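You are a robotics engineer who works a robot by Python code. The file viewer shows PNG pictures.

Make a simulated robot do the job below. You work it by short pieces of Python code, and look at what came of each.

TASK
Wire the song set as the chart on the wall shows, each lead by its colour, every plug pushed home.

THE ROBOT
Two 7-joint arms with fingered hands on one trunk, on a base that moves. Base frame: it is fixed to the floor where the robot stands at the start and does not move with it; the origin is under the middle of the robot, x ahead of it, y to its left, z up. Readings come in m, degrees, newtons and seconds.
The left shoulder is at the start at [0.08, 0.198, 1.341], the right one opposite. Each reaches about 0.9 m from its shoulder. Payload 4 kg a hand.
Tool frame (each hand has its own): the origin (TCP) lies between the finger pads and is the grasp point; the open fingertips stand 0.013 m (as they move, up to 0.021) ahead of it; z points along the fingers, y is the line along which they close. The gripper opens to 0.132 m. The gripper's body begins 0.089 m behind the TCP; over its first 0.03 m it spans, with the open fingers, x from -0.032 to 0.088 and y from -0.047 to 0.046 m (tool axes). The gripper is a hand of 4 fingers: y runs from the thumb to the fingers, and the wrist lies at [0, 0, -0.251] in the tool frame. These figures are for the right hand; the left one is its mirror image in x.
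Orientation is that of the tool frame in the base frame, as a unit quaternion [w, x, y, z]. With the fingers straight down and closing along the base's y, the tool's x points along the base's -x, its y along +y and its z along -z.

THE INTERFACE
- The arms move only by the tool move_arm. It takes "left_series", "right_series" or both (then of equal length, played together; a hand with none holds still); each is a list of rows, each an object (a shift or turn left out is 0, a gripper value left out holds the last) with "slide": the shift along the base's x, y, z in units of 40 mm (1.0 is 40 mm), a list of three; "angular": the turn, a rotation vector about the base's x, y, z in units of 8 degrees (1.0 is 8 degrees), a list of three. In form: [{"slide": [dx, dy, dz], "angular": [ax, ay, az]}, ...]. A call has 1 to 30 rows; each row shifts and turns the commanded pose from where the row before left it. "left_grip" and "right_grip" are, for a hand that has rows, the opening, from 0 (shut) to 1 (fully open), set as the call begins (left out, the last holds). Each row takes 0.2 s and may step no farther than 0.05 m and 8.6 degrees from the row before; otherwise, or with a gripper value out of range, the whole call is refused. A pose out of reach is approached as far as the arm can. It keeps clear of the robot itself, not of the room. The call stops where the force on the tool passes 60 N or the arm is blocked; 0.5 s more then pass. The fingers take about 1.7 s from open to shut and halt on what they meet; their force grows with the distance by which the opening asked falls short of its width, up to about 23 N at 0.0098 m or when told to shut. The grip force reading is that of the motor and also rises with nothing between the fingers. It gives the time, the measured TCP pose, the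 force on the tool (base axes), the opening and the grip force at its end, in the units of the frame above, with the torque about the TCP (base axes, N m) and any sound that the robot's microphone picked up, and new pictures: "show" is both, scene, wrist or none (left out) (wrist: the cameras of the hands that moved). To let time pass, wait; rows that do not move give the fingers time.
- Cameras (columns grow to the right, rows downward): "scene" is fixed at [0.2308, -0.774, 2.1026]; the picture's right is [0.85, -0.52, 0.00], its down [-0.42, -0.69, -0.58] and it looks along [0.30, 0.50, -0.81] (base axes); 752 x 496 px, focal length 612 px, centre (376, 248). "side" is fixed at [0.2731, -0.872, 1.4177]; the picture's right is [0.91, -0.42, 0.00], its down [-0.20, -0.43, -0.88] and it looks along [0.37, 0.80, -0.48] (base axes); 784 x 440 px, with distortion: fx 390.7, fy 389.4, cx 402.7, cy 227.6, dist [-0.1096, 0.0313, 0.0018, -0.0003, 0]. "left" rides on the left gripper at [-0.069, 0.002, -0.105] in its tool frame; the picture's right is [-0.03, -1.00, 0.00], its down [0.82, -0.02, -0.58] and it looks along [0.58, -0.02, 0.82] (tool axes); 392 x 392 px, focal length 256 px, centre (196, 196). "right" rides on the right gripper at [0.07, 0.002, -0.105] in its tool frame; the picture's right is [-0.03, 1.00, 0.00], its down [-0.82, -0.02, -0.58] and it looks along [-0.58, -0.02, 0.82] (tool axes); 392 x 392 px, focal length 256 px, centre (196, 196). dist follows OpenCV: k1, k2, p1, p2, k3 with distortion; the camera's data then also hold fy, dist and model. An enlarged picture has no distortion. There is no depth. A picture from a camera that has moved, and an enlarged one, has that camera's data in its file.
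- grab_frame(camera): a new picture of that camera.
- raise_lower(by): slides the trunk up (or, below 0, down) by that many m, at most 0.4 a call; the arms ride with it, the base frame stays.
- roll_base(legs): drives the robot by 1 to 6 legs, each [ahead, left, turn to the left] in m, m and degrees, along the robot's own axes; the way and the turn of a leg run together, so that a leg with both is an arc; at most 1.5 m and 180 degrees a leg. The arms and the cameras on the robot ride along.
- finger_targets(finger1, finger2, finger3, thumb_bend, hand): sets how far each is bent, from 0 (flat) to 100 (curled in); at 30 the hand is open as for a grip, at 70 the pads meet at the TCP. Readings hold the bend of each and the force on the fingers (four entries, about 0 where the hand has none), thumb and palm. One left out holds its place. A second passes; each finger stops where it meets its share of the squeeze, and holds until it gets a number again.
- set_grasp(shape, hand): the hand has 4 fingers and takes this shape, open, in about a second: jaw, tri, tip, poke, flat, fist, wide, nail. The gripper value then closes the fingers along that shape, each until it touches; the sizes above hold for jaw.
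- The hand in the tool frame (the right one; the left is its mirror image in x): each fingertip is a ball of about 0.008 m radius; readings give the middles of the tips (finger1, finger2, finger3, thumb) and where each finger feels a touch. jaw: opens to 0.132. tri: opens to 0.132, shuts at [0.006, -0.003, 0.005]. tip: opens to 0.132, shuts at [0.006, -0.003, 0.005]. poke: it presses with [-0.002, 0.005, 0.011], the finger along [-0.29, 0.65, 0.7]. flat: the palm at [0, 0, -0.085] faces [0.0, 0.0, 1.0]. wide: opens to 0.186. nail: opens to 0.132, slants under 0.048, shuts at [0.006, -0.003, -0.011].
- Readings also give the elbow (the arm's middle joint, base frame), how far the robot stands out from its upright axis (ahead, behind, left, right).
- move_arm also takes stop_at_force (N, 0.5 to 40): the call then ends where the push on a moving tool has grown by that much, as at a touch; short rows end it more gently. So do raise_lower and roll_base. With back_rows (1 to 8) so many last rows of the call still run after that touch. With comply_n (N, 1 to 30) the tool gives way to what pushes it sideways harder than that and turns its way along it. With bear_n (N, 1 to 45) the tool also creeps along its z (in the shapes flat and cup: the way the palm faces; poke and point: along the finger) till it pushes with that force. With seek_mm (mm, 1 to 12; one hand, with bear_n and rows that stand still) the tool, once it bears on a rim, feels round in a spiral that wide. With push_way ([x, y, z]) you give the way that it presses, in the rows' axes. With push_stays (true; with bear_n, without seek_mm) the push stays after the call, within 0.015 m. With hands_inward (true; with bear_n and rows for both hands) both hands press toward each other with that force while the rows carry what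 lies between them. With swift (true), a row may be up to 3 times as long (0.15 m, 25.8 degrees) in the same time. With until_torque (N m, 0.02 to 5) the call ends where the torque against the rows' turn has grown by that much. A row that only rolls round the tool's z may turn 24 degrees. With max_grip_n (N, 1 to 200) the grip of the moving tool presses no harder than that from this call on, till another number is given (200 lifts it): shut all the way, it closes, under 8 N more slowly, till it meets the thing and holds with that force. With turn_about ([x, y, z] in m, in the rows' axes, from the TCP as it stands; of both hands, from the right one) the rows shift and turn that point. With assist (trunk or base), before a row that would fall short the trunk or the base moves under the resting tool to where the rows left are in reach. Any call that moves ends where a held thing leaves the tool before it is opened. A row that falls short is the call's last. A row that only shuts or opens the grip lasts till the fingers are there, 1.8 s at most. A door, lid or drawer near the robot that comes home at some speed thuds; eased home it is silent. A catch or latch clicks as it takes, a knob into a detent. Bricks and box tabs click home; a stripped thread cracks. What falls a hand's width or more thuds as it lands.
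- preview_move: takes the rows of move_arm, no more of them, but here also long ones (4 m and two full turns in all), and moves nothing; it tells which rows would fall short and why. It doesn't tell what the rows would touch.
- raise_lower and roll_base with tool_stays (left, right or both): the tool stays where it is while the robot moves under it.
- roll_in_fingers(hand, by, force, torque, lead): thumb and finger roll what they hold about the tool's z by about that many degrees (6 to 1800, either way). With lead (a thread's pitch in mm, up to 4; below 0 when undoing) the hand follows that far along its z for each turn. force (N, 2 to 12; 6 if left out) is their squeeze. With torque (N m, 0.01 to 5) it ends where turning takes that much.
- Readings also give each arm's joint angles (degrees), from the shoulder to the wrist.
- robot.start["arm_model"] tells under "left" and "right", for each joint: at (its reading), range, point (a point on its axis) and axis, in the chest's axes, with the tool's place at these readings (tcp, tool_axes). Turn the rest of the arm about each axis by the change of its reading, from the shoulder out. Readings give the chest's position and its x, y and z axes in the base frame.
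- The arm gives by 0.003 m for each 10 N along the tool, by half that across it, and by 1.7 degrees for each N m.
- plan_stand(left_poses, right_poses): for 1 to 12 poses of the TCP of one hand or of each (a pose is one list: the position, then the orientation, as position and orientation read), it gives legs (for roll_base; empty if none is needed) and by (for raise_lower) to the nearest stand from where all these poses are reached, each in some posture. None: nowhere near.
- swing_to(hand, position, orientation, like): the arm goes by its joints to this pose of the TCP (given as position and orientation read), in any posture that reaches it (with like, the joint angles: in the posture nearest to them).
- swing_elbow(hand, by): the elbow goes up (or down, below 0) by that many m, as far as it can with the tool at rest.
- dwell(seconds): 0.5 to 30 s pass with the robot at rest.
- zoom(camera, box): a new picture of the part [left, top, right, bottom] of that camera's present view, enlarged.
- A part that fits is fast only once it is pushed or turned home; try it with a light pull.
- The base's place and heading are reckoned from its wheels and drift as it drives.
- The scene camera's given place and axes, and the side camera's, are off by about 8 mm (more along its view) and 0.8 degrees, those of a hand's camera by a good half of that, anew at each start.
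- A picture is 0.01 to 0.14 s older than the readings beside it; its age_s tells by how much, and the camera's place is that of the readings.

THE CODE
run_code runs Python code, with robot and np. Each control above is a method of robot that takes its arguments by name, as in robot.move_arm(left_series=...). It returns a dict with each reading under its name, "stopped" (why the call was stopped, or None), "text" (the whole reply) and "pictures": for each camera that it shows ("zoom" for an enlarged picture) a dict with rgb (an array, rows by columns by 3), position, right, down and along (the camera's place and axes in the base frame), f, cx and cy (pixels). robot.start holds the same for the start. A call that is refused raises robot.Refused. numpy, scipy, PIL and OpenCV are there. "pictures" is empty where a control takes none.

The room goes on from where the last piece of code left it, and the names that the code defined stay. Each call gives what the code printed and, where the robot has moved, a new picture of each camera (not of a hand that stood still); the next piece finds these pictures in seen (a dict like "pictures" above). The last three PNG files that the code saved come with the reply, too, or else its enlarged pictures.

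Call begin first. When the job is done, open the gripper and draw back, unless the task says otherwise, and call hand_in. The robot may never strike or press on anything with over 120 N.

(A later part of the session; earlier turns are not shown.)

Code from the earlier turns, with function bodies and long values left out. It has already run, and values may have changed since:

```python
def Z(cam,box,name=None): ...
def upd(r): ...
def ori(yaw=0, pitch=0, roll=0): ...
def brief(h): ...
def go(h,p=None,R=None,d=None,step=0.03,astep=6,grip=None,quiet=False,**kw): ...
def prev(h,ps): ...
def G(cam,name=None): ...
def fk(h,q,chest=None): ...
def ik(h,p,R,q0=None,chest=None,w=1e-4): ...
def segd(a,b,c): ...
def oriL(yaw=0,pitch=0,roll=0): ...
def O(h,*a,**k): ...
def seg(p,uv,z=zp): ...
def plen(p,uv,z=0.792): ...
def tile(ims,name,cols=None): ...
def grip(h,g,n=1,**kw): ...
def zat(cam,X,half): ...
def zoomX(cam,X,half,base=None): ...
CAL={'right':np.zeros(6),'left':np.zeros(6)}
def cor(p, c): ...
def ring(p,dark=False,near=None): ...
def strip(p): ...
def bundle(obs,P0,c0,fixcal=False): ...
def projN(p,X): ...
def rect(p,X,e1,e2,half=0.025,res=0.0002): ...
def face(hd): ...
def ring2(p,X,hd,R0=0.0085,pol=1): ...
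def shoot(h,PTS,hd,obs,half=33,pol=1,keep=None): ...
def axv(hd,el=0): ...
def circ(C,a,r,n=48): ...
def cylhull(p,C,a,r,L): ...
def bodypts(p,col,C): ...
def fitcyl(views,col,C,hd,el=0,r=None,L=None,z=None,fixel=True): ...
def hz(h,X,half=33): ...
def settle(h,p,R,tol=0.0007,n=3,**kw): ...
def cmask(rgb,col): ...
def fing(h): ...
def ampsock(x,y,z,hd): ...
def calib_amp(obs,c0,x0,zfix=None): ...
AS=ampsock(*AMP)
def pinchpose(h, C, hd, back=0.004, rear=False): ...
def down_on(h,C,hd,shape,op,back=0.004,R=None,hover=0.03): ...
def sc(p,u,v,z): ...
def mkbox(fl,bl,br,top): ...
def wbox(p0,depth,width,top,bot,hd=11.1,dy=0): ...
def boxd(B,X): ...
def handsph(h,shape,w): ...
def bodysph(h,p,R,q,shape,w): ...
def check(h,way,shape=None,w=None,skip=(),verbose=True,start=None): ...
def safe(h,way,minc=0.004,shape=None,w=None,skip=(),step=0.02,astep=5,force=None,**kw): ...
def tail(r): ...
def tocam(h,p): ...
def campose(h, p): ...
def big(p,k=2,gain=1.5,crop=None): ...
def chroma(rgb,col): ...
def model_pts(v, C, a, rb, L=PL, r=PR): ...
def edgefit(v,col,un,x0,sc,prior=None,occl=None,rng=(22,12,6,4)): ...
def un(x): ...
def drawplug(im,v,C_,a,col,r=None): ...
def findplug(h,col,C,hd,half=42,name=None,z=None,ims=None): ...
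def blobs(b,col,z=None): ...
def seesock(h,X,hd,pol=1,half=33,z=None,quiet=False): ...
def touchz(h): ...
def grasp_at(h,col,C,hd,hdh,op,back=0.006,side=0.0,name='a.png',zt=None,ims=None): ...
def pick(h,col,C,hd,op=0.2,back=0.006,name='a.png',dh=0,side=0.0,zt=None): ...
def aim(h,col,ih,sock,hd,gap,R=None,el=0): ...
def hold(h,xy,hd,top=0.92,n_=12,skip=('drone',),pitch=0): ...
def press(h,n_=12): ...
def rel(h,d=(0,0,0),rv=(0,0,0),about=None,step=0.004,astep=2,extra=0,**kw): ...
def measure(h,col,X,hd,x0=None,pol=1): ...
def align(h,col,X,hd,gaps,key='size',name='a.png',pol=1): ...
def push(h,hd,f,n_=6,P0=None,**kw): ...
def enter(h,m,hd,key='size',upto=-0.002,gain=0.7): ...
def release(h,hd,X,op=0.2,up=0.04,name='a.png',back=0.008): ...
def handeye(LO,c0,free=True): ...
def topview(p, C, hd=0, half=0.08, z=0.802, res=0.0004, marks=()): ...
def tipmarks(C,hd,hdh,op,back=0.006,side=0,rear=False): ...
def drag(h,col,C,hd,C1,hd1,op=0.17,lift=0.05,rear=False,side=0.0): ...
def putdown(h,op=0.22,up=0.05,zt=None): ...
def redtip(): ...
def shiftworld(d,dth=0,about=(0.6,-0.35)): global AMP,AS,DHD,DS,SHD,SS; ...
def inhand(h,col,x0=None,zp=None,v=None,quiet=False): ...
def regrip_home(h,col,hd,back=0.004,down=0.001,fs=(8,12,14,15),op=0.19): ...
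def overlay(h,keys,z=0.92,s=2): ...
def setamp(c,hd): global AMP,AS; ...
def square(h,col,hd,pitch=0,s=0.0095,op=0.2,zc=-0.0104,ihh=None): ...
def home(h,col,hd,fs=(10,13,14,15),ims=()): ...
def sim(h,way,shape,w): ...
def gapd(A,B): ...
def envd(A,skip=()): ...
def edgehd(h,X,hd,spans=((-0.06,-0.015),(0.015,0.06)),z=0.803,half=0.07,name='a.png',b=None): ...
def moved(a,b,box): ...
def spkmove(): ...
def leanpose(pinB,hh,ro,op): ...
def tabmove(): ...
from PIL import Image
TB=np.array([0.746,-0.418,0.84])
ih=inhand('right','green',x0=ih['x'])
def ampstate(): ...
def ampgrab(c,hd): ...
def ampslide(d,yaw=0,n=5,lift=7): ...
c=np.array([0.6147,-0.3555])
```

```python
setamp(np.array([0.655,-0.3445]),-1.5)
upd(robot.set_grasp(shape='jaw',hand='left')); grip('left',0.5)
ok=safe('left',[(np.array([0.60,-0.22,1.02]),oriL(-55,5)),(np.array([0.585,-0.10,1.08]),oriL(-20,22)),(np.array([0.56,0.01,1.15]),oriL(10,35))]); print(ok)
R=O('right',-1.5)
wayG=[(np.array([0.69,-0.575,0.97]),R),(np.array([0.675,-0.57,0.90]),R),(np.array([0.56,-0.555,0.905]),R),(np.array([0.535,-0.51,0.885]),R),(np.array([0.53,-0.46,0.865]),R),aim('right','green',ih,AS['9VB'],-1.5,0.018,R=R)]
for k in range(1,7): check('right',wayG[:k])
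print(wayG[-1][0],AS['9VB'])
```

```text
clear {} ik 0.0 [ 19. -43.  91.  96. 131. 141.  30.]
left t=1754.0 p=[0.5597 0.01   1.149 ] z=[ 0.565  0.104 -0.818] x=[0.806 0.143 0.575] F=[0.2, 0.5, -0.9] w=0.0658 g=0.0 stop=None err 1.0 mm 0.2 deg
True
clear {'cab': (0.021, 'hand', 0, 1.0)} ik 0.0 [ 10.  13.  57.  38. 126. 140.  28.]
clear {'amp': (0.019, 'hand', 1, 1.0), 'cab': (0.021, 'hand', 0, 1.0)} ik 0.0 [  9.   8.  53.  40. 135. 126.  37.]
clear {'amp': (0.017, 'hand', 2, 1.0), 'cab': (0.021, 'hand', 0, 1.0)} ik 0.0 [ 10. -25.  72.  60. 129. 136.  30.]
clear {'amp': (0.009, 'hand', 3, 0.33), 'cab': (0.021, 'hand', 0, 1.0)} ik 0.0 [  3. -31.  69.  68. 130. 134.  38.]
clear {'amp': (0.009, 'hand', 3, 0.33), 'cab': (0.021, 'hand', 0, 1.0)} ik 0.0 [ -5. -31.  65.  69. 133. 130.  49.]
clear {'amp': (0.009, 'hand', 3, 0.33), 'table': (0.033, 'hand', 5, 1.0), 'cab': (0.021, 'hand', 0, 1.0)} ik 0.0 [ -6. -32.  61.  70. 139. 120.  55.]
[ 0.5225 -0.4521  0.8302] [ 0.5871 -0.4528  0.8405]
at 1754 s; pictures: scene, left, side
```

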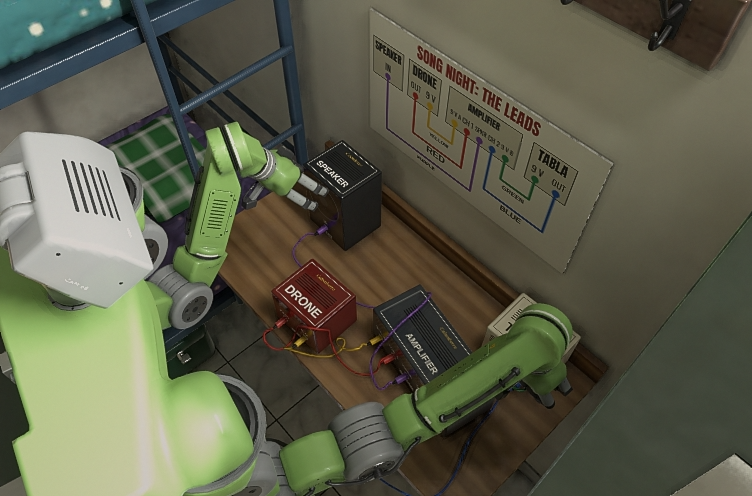

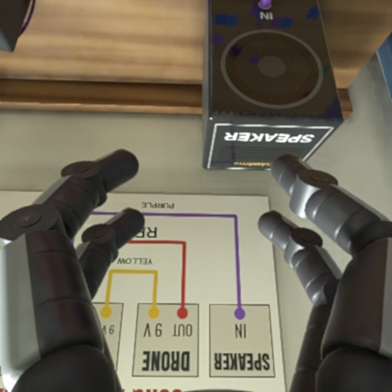

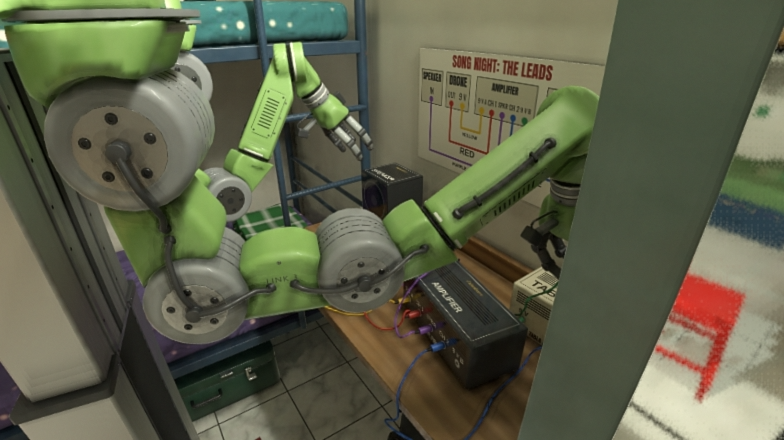

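```python
ok=safe('right',[(np.array([0.685,-0.568,0.97]),R),(np.array([0.672,-0.568,0.90]),R)],step=0.008,astep=3,force=4); print(ok); fing('right')
ih=inhand('right','green',x0=ih['x'])
z1=Z('side',[420,290,580,400]); tile([big(z1,1,1.8)],'a.png')
```

```text
clear {'amp': (0.018, 'hand', 1, 1.0), 'cab': (0.029, 'hand', 0, 1.0)} ik 0.0 [  9.   8.  51.  43. 134. 128.  36.]
right t=1762.3 p=[ 0.6713 -0.5688  0.9006] z=[ 0.006  0.002 -1.   ] x=[-1.     0.03  -0.006] F=[0.2, 0.3, 0.8] w=0.0005 g=13.9 stop=None err 1.2 mm 0.4 deg
True
  tips [[0.0188, 0.0049, -0.0099], [-0.0177, 0.0109, -0.0118], [-0.0186, -0.0116, -0.0118], [0.0176, -0.0081, -0.0095]] ff [0.1, 10.7, 10.5, 0.0, 0.1, 0.0] bend [76.0, 74.0, 74.0, 61.0] touch [None, [-0.0177, 0.0062, -0.0105], [-0.0192, -0.0064, -0.01], None]
in hand y,s,z mm [ 0.2  5.9 -9.7] touch z -9.7 yaw/pitch [-1.7  1.3] rb 3.7 dr -0.13 med 0.026 [21, 10, 14]
at 1762 s; pictures: scene, right, side, a.png
```

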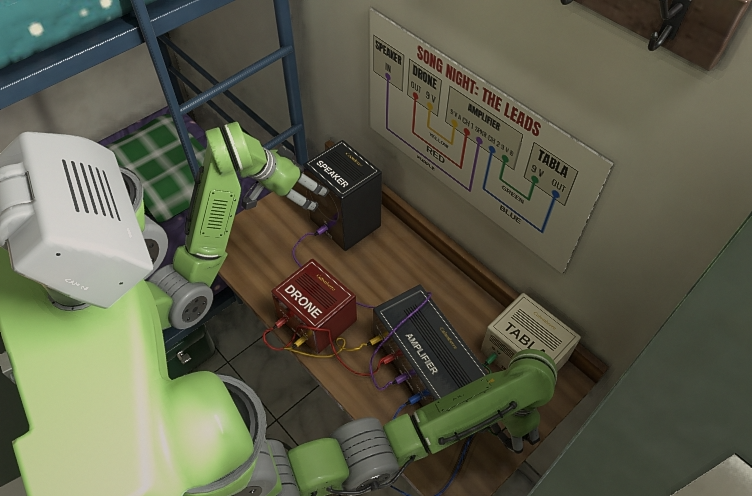

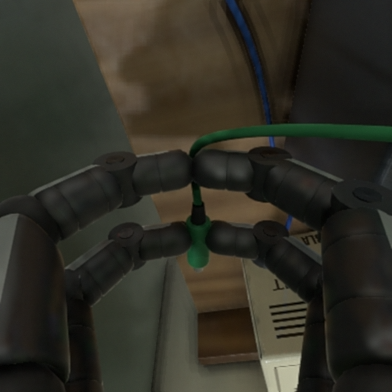

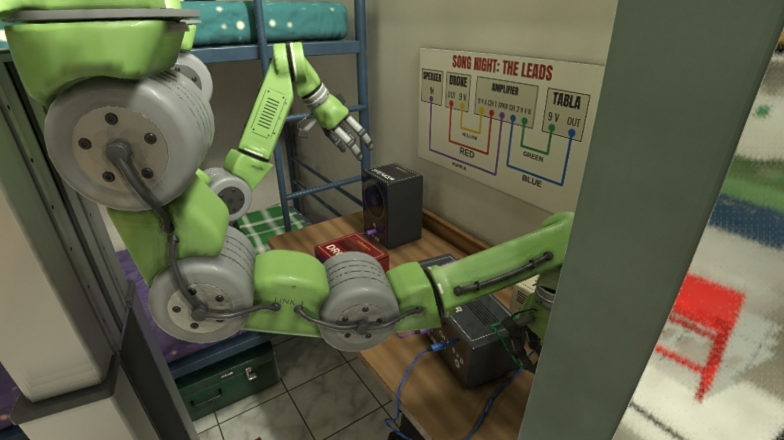

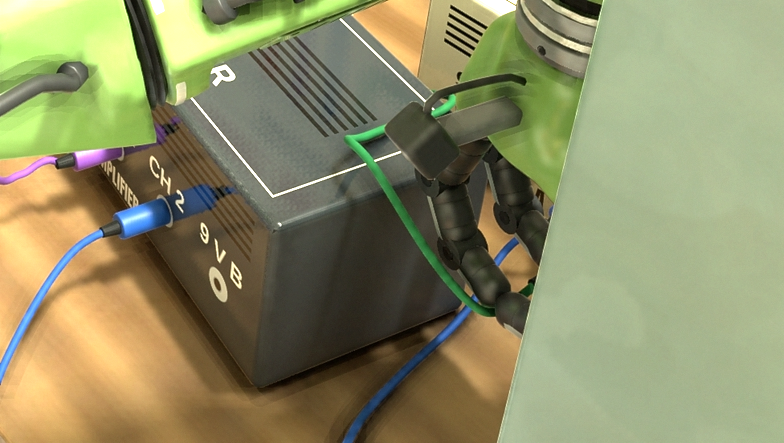

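```python
w1=[(np.array([0.69,-0.56,0.98]),O('right',0,5)),(np.array([0.74,-0.55,1.08]),O('right',5,15)),(np.array([0.81,-0.54,1.08]),O('right',8,18))]
for p,_ in w1: print(np.linalg.norm(p-TB).round(3))
ok=safe('right',w1,minc=0.012,step=0.008,astep=3,force=4); print(ok); fing('right')
a=G('right'); z1=Z('side',[420,250,600,400]); tile([big(z1,1,1.8),big(a,1,1.5)],'a.png')
```

```text
0.207
0.274
0.277
clear {'amp': (0.03, 'hand', 0, 0.2), 'cab': (0.032, 'hand', 0, 0.2)} ik 0.0 [  6.  33.  45.  40. 140. 126.  32.]
right t=1774.4 p=[ 0.8078 -0.5393  1.0813] z=[ 0.302  0.04  -0.952] x=[-0.944 -0.125 -0.305] F=[0.3, 1.0, -0.1] w=0.0005 g=13.8 stop=None err 2.6 mm 0.5 deg
True
  tips [[0.0188, 0.0049, -0.0099], [-0.0177, 0.0109, -0.0118], [-0.0183, -0.0099, -0.0121], [0.0176, -0.0081, -0.0095]] ff [0.0, 11.0, 10.7, 0.0, 0.0, 0.1] bend [76.0, 74.0, 74.0, 61.0] touch [None, [-0.0181, 0.0052, -0.0091], [-0.0192, -0.0044, -0.0096], None]
at 1774 s; pictures: scene, right, side, a.png
```

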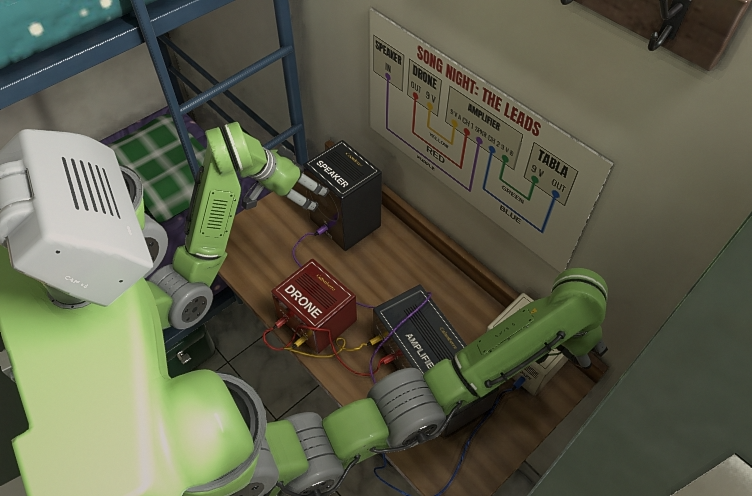

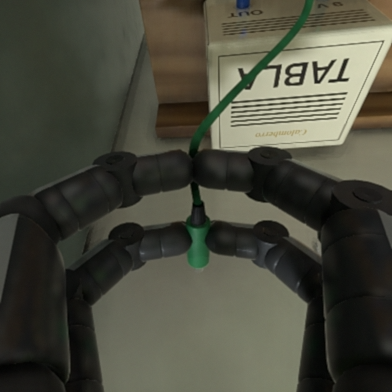

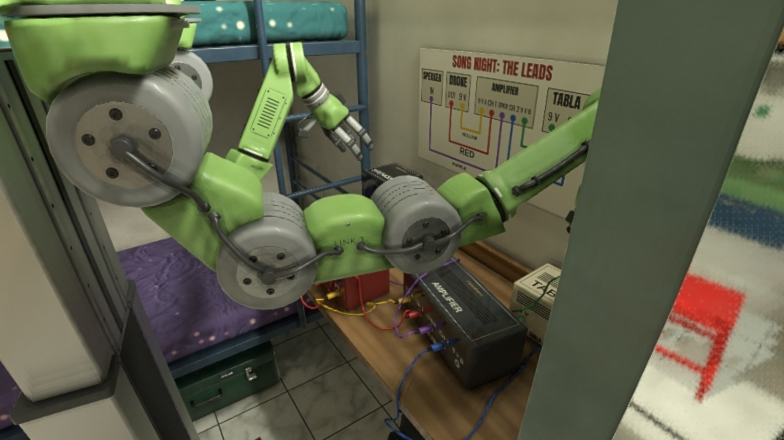

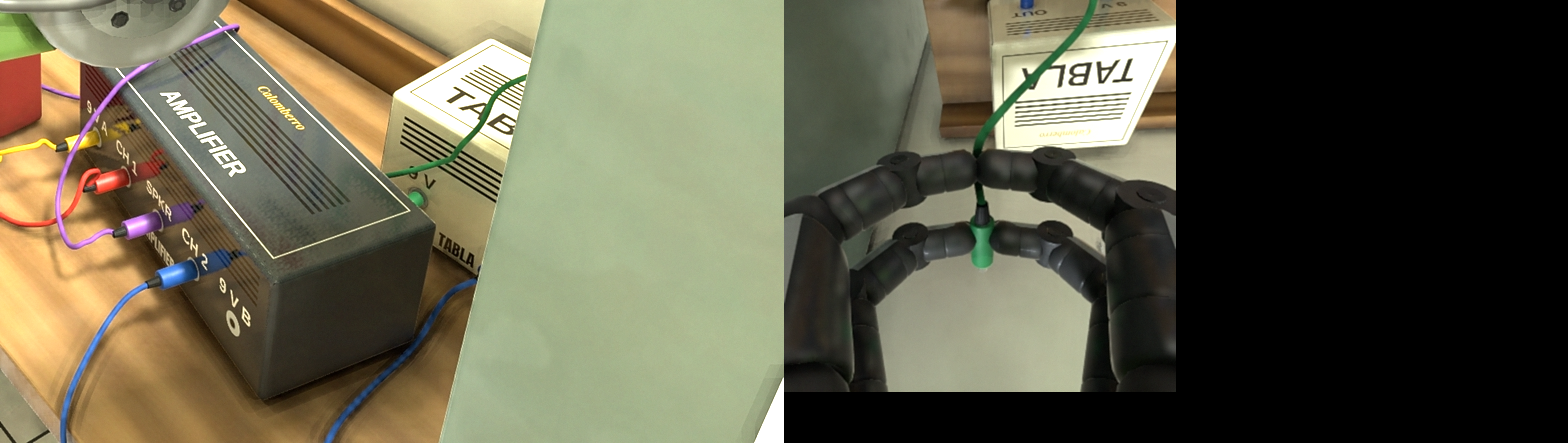

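```python
ih2=inhand('right','green',x0=ih['x']); tile([ih['im'],ih2['im'],big(ih2['v'],1,1.6)],'a.png'); 
r=upd(robot.dwell(seconds=0.5)); fing('right')
```

```text
in hand y,s,z mm [ 0.2  6.7 -8.8] touch z -8.8 yaw/pitch [-1.5  0.6] rb 3.8 dr 0.01 med 0.016 [21, 8, 14]
  tips [[0.0188, 0.0049, -0.0099], [-0.0177, 0.0109, -0.0118], [-0.0183, -0.0099, -0.0121], [0.0176, -0.0081, -0.0095]] ff [0.0, 11.0, 10.6, 0.0, 0.1, 0.0] bend [76.0, 74.0, 74.0, 61.0] touch [None, [-0.0184, 0.0048, -0.0104], [-0.0192, -0.0053, -0.0087], None]
at 1775 s; pictures: scene, side, a.png
```

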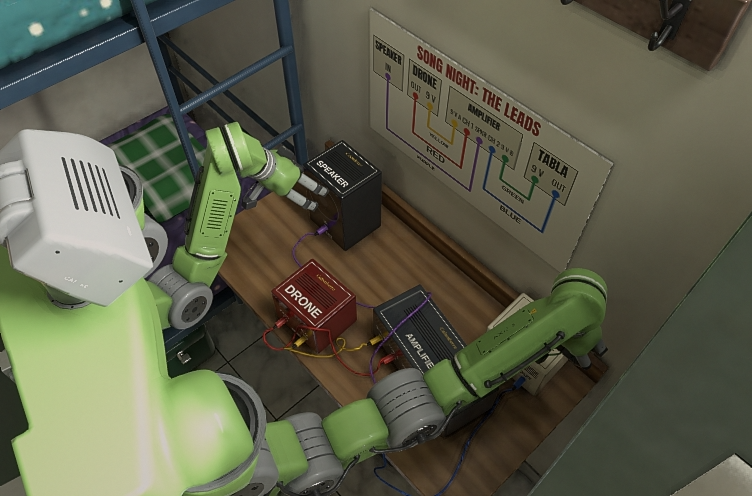

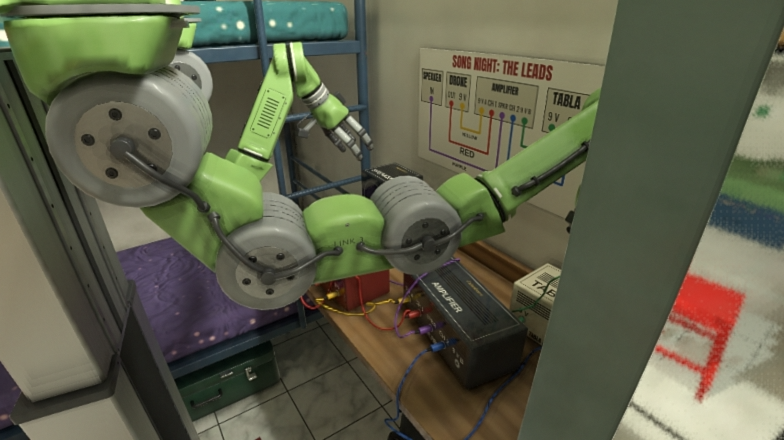

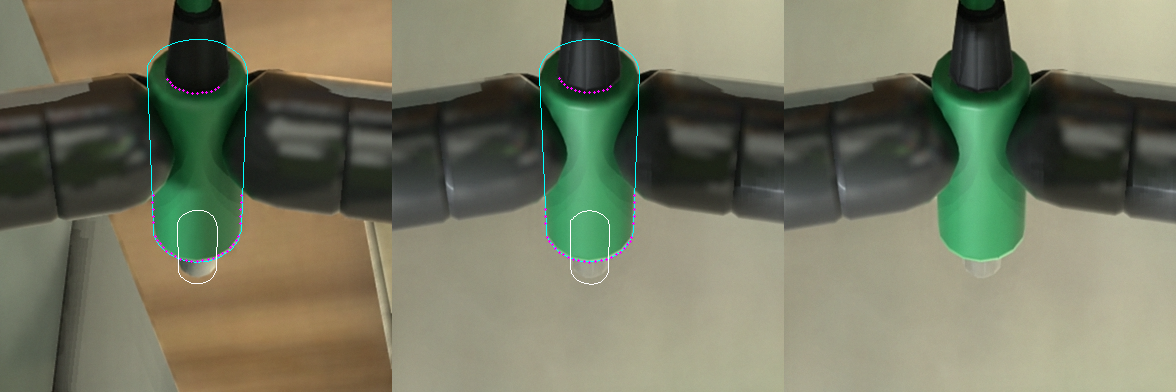

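```python
w2=[(np.array([0.805,-0.55,1.0]),O('right',10,8)),(np.array([0.795,-0.555,0.94]),O('right',11,0))]
ok=safe('right',w2,minc=0.010,step=0.008,astep=3,force=4); print(ok); fing('right')
a=G('right'); z1=Z('side',[440,270,600,400]); tile([big(z1,1,1.8),big(a,1,1.5)],'a.png')
```

```text
clear {'tabla': (0.029, 'hand', 1, 1.0), 'cab': (0.023, 'hand', 1, 1.0)} ik 0.0 [  6.  54.  16.  21. 144. 111.  36.]
right t=1781.4 p=[ 0.7943 -0.5558  0.9402] z=[-0.002 -0.    -1.   ] x=[-0.982 -0.191  0.002] F=[0.2, -0.8, 0.2] w=0.0005 g=14.4 stop=None err 1.1 mm 0.1 deg
True
  tips [[0.0188, 0.0049, -0.0099], [-0.0177, 0.0109, -0.0118], [-0.0183, -0.0099, -0.0121], [0.0176, -0.0081, -0.0095]] ff [0.0, 11.0, 10.8, 0.0, 0.0, 0.0] bend [76.0, 74.0, 74.0, 61.0] touch [None, [-0.0174, 0.0055, -0.01], [-0.0186, -0.0047, -0.0088], None]
at 1781 s; pictures: scene, right, side, a.png
```

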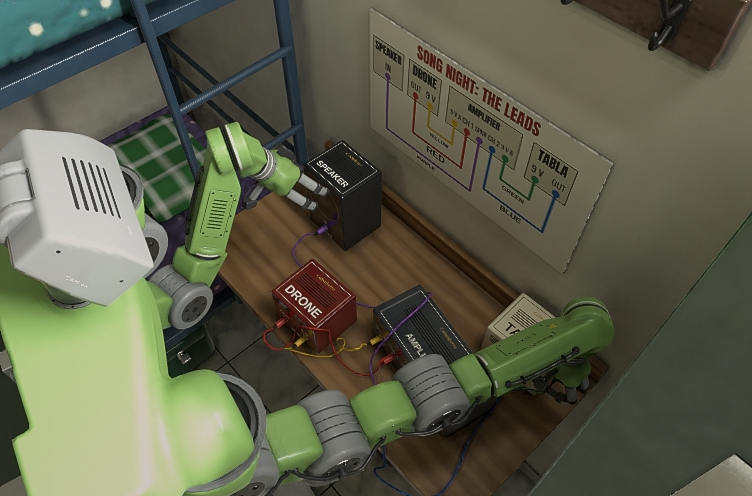

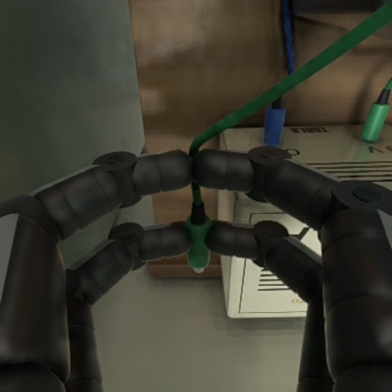

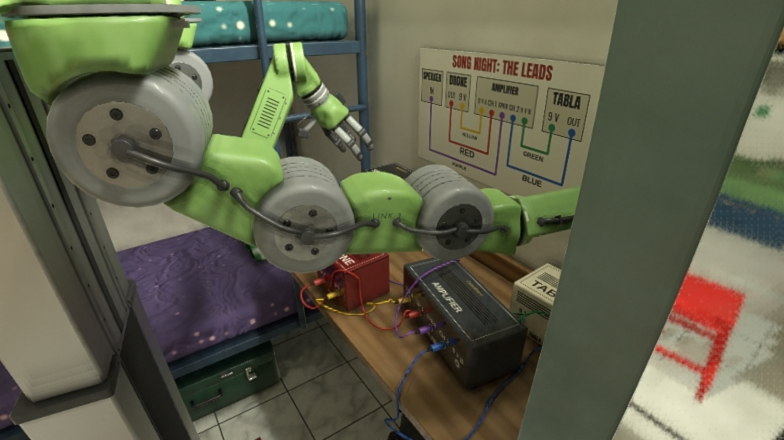

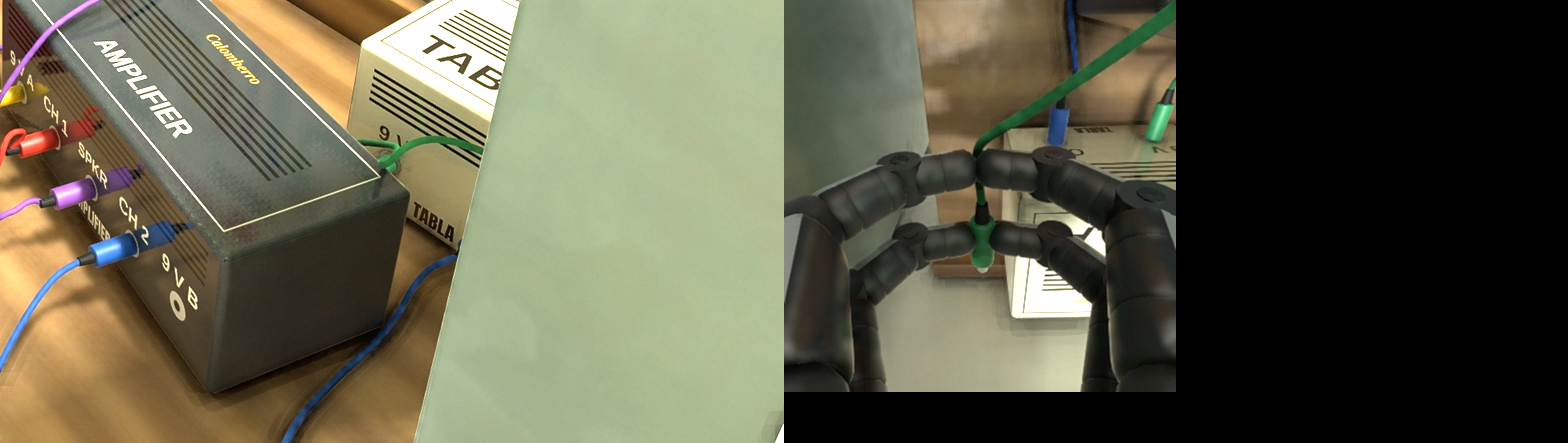

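```python
w3=[(np.array([0.765,-0.567,0.885]),O('right',11)),(np.array([0.75,-0.575,0.85]),O('right',8)),(np.array([0.69,-0.585,0.85]),O('right',0))]
for k in(1,2,3): check('right',w3[:k])
ok=safe('right',w3,minc=0.008,step=0.006,astep=3,force=4); print(ok); fing('right')
a=G('right'); z1=Z('side',[440,270,600,400]); tile([big(z1,1,1.8),big(a,1,1.5)],'a.png')
```

```text
clear {'tabla': (0.016, 'hand', 0, 0.5), 'amp': (0.017, 'hand', 0, 1.0), 'cab': (0.017, 'hand', 0, 1.0)} ik 0.0 [  8.  42.  20.  28. 145. 109.  36.]
clear {'tabla': (0.016, 'hand', 0, 0.5), 'amp': (0.014, 'hand', 1, 0.5), 'cab': (0.012, 'hand', 1, 1.0)} ik 0.0 [  9.  39.  19.  29. 147. 105.  40.]
clear {'tabla': (0.016, 'hand', 0, 0.5), 'amp': (0.014, 'hand', 1, 0.5), 'cab': (0.011, 'hand', 2, 0.25)} ik 0.0 [ 11.  17.  34.  44. 141. 117.  39.]
clear {'tabla': (0.016, 'hand', 0, 0.5), 'amp': (0.014, 'hand', 1, 0.5), 'cab': (0.011, 'hand', 2, 0.25)} ik 0.0 [ 11.  17.  34.  44. 141. 117.  39.]
right t=1789.4 p=[ 0.6885 -0.5863  0.8513] z=[ 0.006  0.004 -1.   ] x=[-1.     0.004 -0.006] F=[1.1, 0.8, -0.3] w=0.0005 g=13.7 stop=None err 2.4 mm 0.5 deg
True
  tips [[0.0188, 0.0049, -0.0099], [-0.0177, 0.0109, -0.0118], [-0.0183, -0.0099, -0.0121], [0.0176, -0.0081, -0.0095]] ff [0.0, 11.1, 10.9, 0.0, 0.0, 0.0] bend [76.0, 74.0, 74.0, 61.0] touch [None, [-0.0174, 0.0053, -0.0091], [-0.0186, -0.0047, -0.0091], None]
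at 1789 s; pictures: scene, right, side, a.png
```

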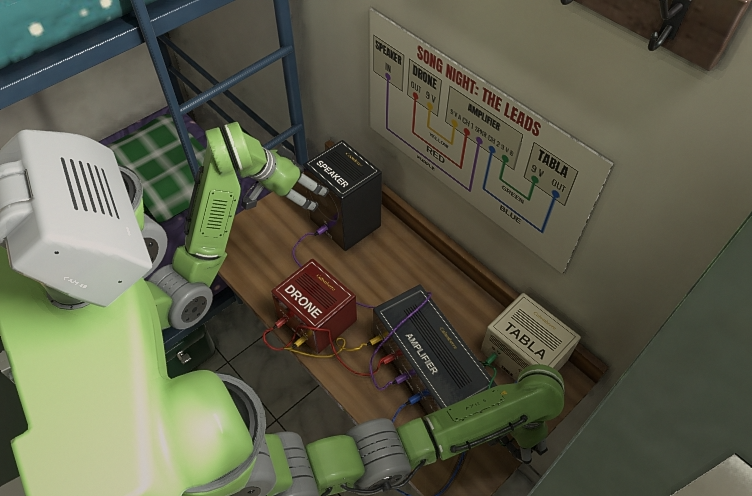

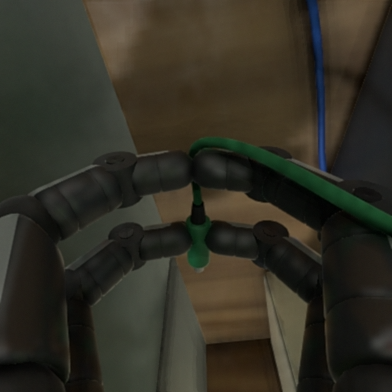

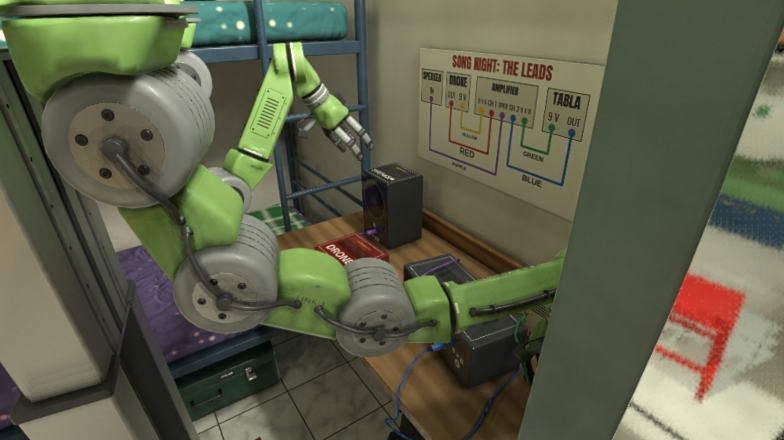

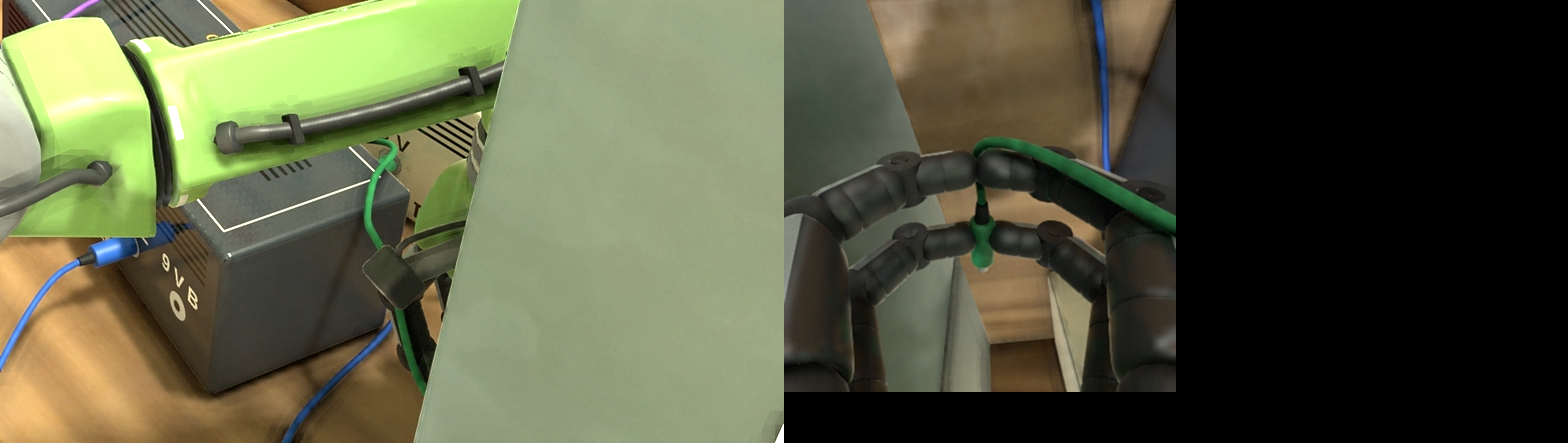

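```python
ok=safe('right',[(np.array([0.66,-0.593,0.83]),O('right',0)),(np.array([0.615,-0.598,0.825]),O('right',0))],minc=0.008,step=0.005,astep=3,force=3); print(ok); fing('right')
z1=Z('side',[440,270,600,400])
wl=[(np.array([0.60,-0.12,1.09]),oriL(-25,25)),(np.array([0.68,-0.28,1.03]),oriL(-65,20)),(np.array([0.71,-0.40,0.99]),oriL(-75,25))]
check('left',wl)
tile([big(z1,1,1.8),big(G('right'),1,1.5)],'a.png')
```

```text
clear {'amp': (0.025, 'hand', 0, 0.5), 'table': (0.029, 'hand', 1, 1.0), 'cab': (0.01, 'hand', 0, 1.0)} ik 0.0 [ 14.  -0.  40.  58. 139. 121.  34.]
right t=1794.3 p=[ 0.6175 -0.5983  0.8256] z=[-0.002  0.002 -1.   ] x=[-1.    -0.002  0.002] F=[1.0, 0.1, 0.0] w=0.0005 g=14.0 stop=stopped in row 10 (right hand): the force on the tool changed by as much as was asked; the commanded pose now lies on the row's line, as far along as the tool got err 2.6 mm 0.2 deg
HALT right t=1794.3 p=[ 0.6175 -0.5983  0.8256] z=[-0.002  0.002 -1.   ] x=[-1.    -0.002  0.002] F=[1.0, 0.1, 0.0] w=0.0005 g=14.0 stop=stopped in row 10 (right hand): the force on the tool changed by as much as was asked; the commanded pose now lies on the row's line, as far along as the tool got
False
  tips [[0.0188, 0.0049, -0.0099], [-0.0177, 0.0109, -0.0118], [-0.0183, -0.0099, -0.0121], [0.0176, -0.0081, -0.0095]] ff [0.1, 11.1, 10.9, 0.1, 0.0, 0.0] bend [76.0, 74.0, 74.0, 61.0] touch [None, [-0.0175, 0.005, -0.009], [-0.0194, -0.0043, -0.0085], None]
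clear {} ik 0.0 [-22.  33.  16.  66. 158. 121.   2.]
at 1794 s; pictures: scene, right, side, a.png
```

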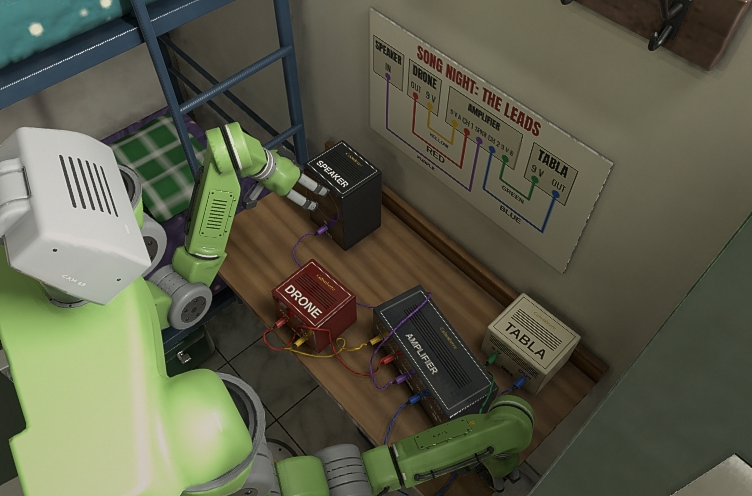

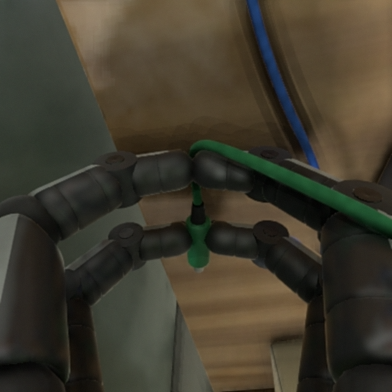

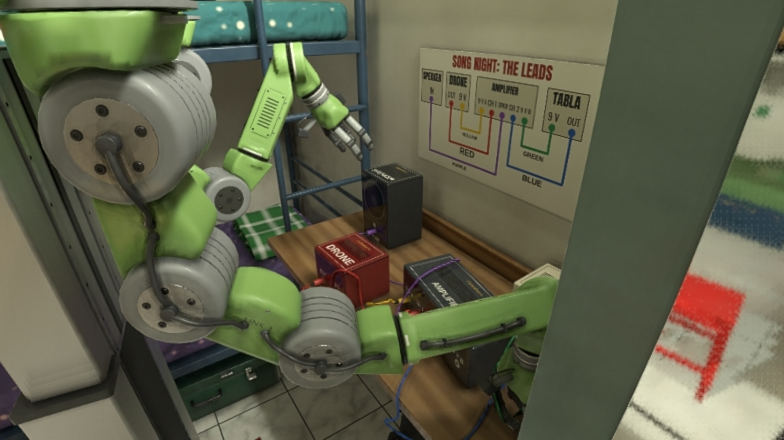

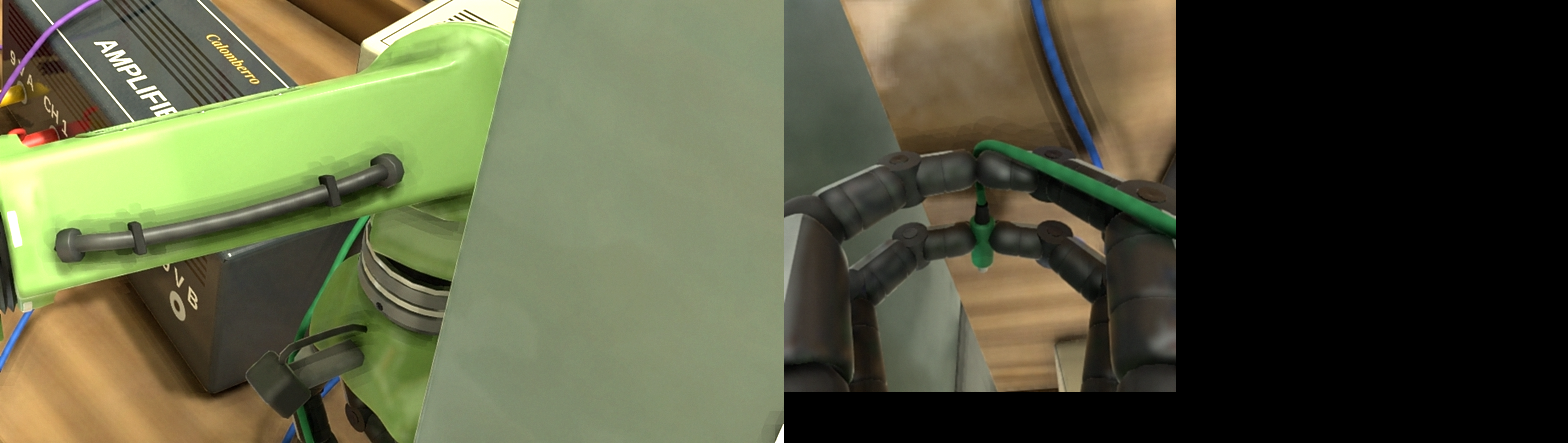

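```python
rel('right',[0.022,0.004,0.002],step=0.004); print(brief('right')); ih2=inhand('right','green',x0=ih['x'])
ok=safe('left',wl,minc=0.015); print(ok)
tile([big(G('left'),2,1.3)],'a.png')
```

```text
right t=1796.0 p=[ 0.6402 -0.5928  0.8284] z=[ 0.002  0.004 -1.   ] x=[-1.    -0.004 -0.002] F=[-0.2, -0.4, -0.7] w=0.0005 g=14.1 stop=None
in hand y,s,z mm [ 0.1  7.3 -8.1] touch z -8.1 yaw/pitch [-1.3 -0.3] rb 3.8 dr -0.15 med 0.019 [21, 8, 17]
clear {} ik 0.0 [-22.  32.  18.  64. 158. 121.   2.]
left t=1804.0 p=[ 0.7139 -0.4022  0.9928] z=[ 0.11  -0.404 -0.908] x=[ 0.239 -0.876  0.418] F=[0.0, -0.4, 0.3] w=0.0658 g=0.1 stop=None err 5.3 mm 0.4 deg
True
at 1804 s; pictures: scene, right, left, side, a.png
```

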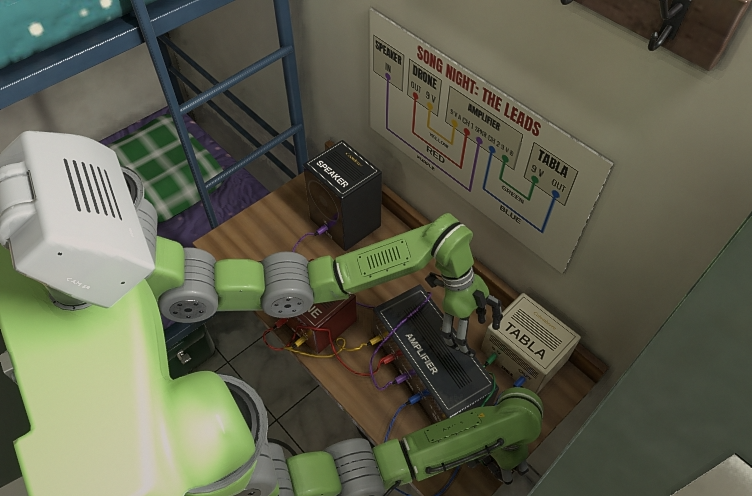

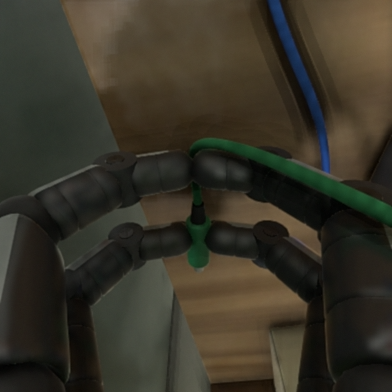

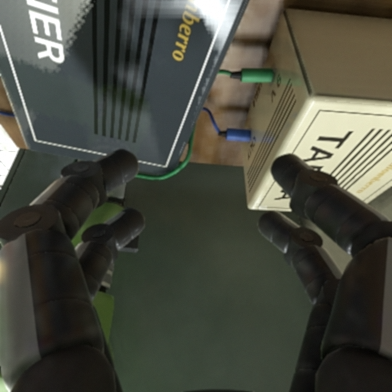

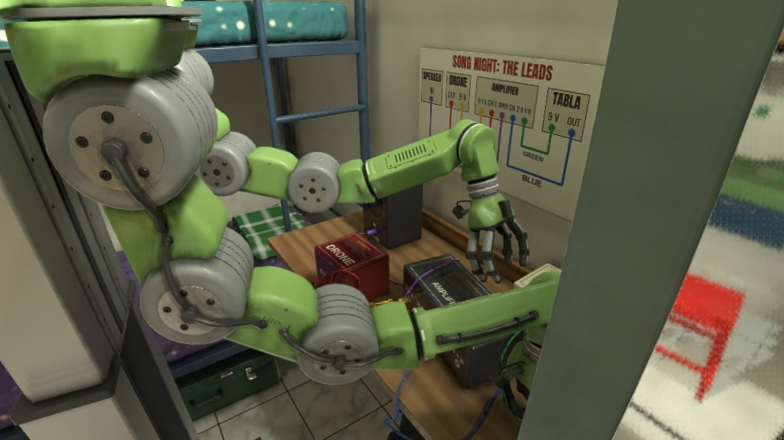

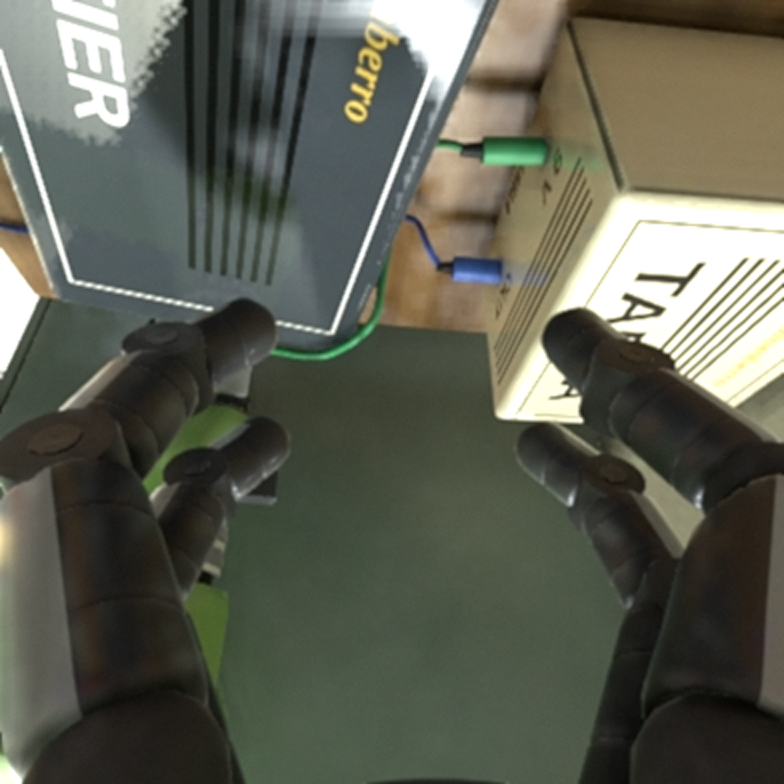

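```python
zs=Z('side',[470,300,560,410]); zc=Z('scene',[455,345,535,435]); zl=cor(Z('left',[110,60,260,210]),CAL['left'])
print(zs['rgb'].shape,zc['rgb'].shape, list(CAL.keys()))
tile([big(zs,1,1.8),big(zl,1,1.3)],'a.png'); tile([big(zc,1,2.0)],'b.png')
```

```text
(443, 784, 3) (496, 752, 3) ['right', 'left']
at 1804 s; pictures: a.png, b.png
```

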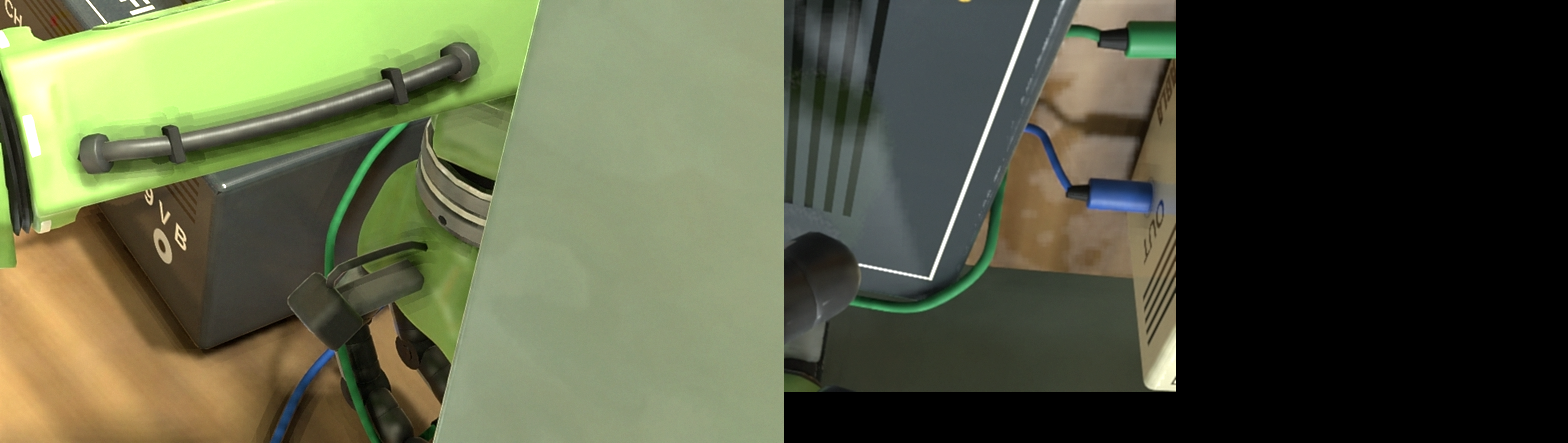

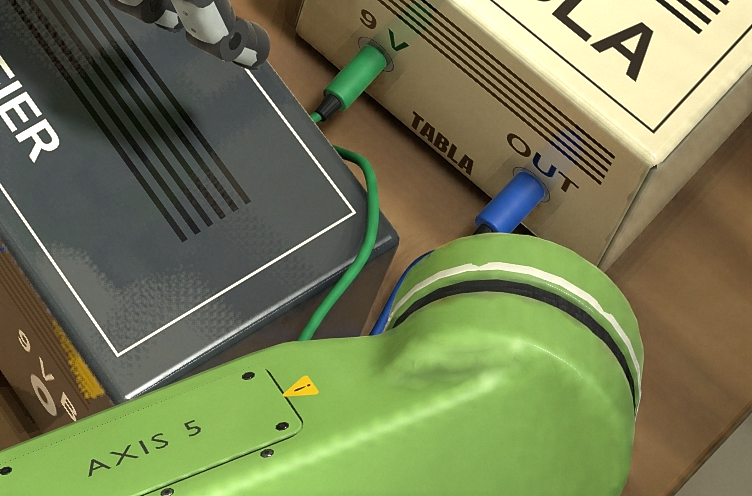

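```python
ok=safe('left',[(np.array([0.725,-0.27,1.0]),oriL(-80,15))],minc=0.015); print(ok)
wx=[(np.array([0.68,-0.58,0.90]),O('right',0)),(np.array([0.70,-0.56,0.99]),O('right',0,3)),(np.array([0.75,-0.55,1.06]),O('right',0,8)),(np.array([0.79,-0.54,1.06]),O('right',0,8)),(np.array([0.78,-0.545,1.04]),O('right',-79)),
    (np.array([0.765,-0.57,0.95]),O('right',-79)),(np.array([0.745,-0.575,0.87]),O('right',-79)),(np.array([0.74,-0.578,0.84]),O('right',-79)),(np.array([0.66,-0.585,0.84]),O('right',-79))]
for k in range(4,10): check('right',wx[:k])
```

```text
clear {} ik 0.0 [-12.  23.  48.  39. 146. 132. -21.]
left t=1806.4 p=[ 0.722  -0.2686  0.999 ] z=[ 0.043 -0.257 -0.966] x=[ 0.163 -0.952  0.26 ] F=[-0.7, 0.1, 0.3] w=0.0658 g=0.0 stop=None err 3.5 mm 0.3 deg
True
clear {'amp': (0.02, 'hand', 0, 0.8), 'cab': (0.014, 'hand', 0, 0.2)} ik 0.0 [  5.  40.  34.  42. 128. 139.  32.]
clear {'amp': (0.02, 'hand', 0, 0.8), 'cab': (0.014, 'hand', 0, 0.2)} ik 0.0 [  5.  51.  16.  46. 120. 148. 103.]
clear {'amp': (0.02, 'hand', 0, 0.8), 'cab': (0.014, 'hand', 0, 0.2)} ik 0.0 [  8.  46.   8.  51. 132. 132. 113.]
clear {'tabla': (0.013, 'hand', 6, 0.8), 'amp': (0.02, 'hand', 0, 0.8), 'cab': (0.014, 'hand', 0, 0.2)} ik 0.0 [  9.  43.   2.  51. 140. 118. 120.]
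clear {'tabla': (0.013, 'hand', 6, 0.8), 'amp': (0.015, 'hand', 7, 1.0), 'cab': (0.014, 'hand', 0, 0.2)} ik 0.0 [  9.  43.  -1.  49. 144. 111. 124.]
clear {'tabla': (0.013, 'hand', 6, 0.8), 'amp': (0.014, 'hand', 8, 0.2), 'cab': (0.014, 'hand', 0, 0.2)} ik 0.0 [ 11.  22.   8.  73. 134. 128. 111.]
at 1806 s; pictures: scene, left, side
```

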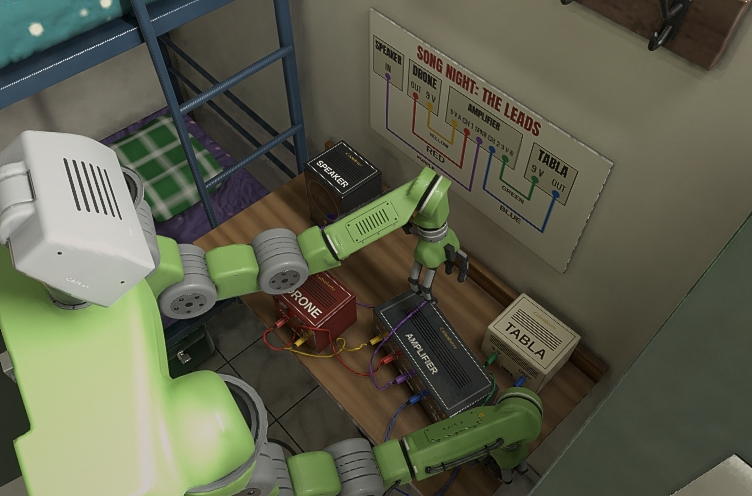

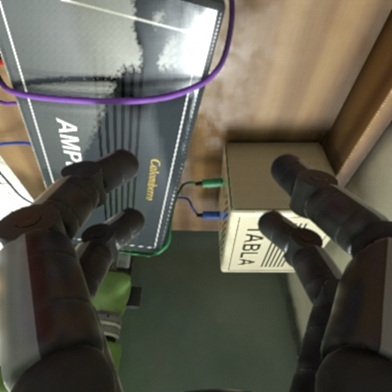

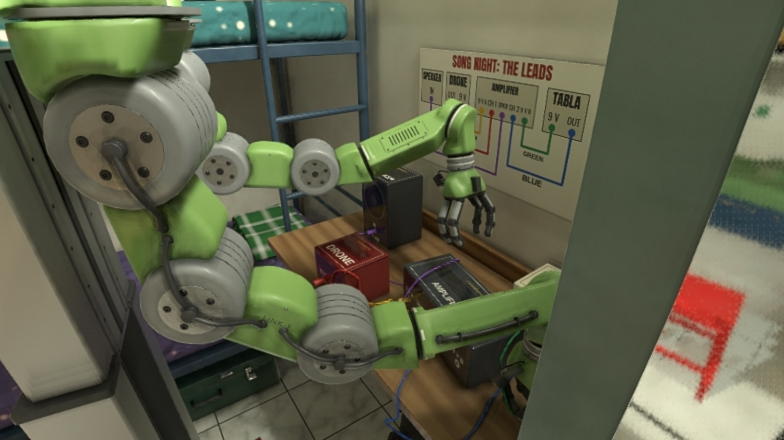

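```python
ok=safe('right',wx[:3],minc=0.008,step=0.008,astep=3,force=4) and safe('right',wx[3:6],minc=0.008,step=0.008,astep=4,force=4); print(ok); fing('right')
zc=Z('side',[450,260,600,380]); zl=Z('left',[110,130,290,310])
tile([big(zc,1,1.8),big(zl,1,1.3)],'a.png')
```

```text
clear {'amp': (0.02, 'hand', 0, 0.8), 'cab': (0.014, 'hand', 0, 0.2)} ik 0.0 [  6.  28.  46.  46. 121. 148.  24.]
right t=1818.3 p=[ 0.7506 -0.5487  1.0587] z=[ 0.142 -0.008 -0.99 ] x=[-0.99  -0.001 -0.142] F=[0.3, 0.0, -0.9] w=0.0005 g=14.1 stop=None err 1.9 mm 0.5 deg
clear {'cab': (0.026, 'hand', 2, 1.0)} ik 0.0 [  8.  45.  11.  48. 132. 131. 113.]
right t=1829.8 p=[ 0.767  -0.5691  0.9491] z=[ 0.003 -0.003 -1.   ] x=[-0.183  0.983 -0.003] F=[0.0, -0.7, -0.5] w=0.0005 g=13.7 stop=None err 2.4 mm 0.5 deg
True
  tips [[0.0188, 0.0049, -0.0099], [-0.0177, 0.0109, -0.0118], [-0.0183, -0.0099, -0.0121], [0.0176, -0.0081, -0.0095]] ff [0.0, 11.7, 11.7, 0.1, 0.0, 0.1] bend [76.0, 74.0, 74.0, 61.0] touch [None, [-0.0183, 0.0046, -0.0091], [-0.0189, -0.005, -0.0086], None]
at 1830 s; pictures: scene, right, side, a.png
```

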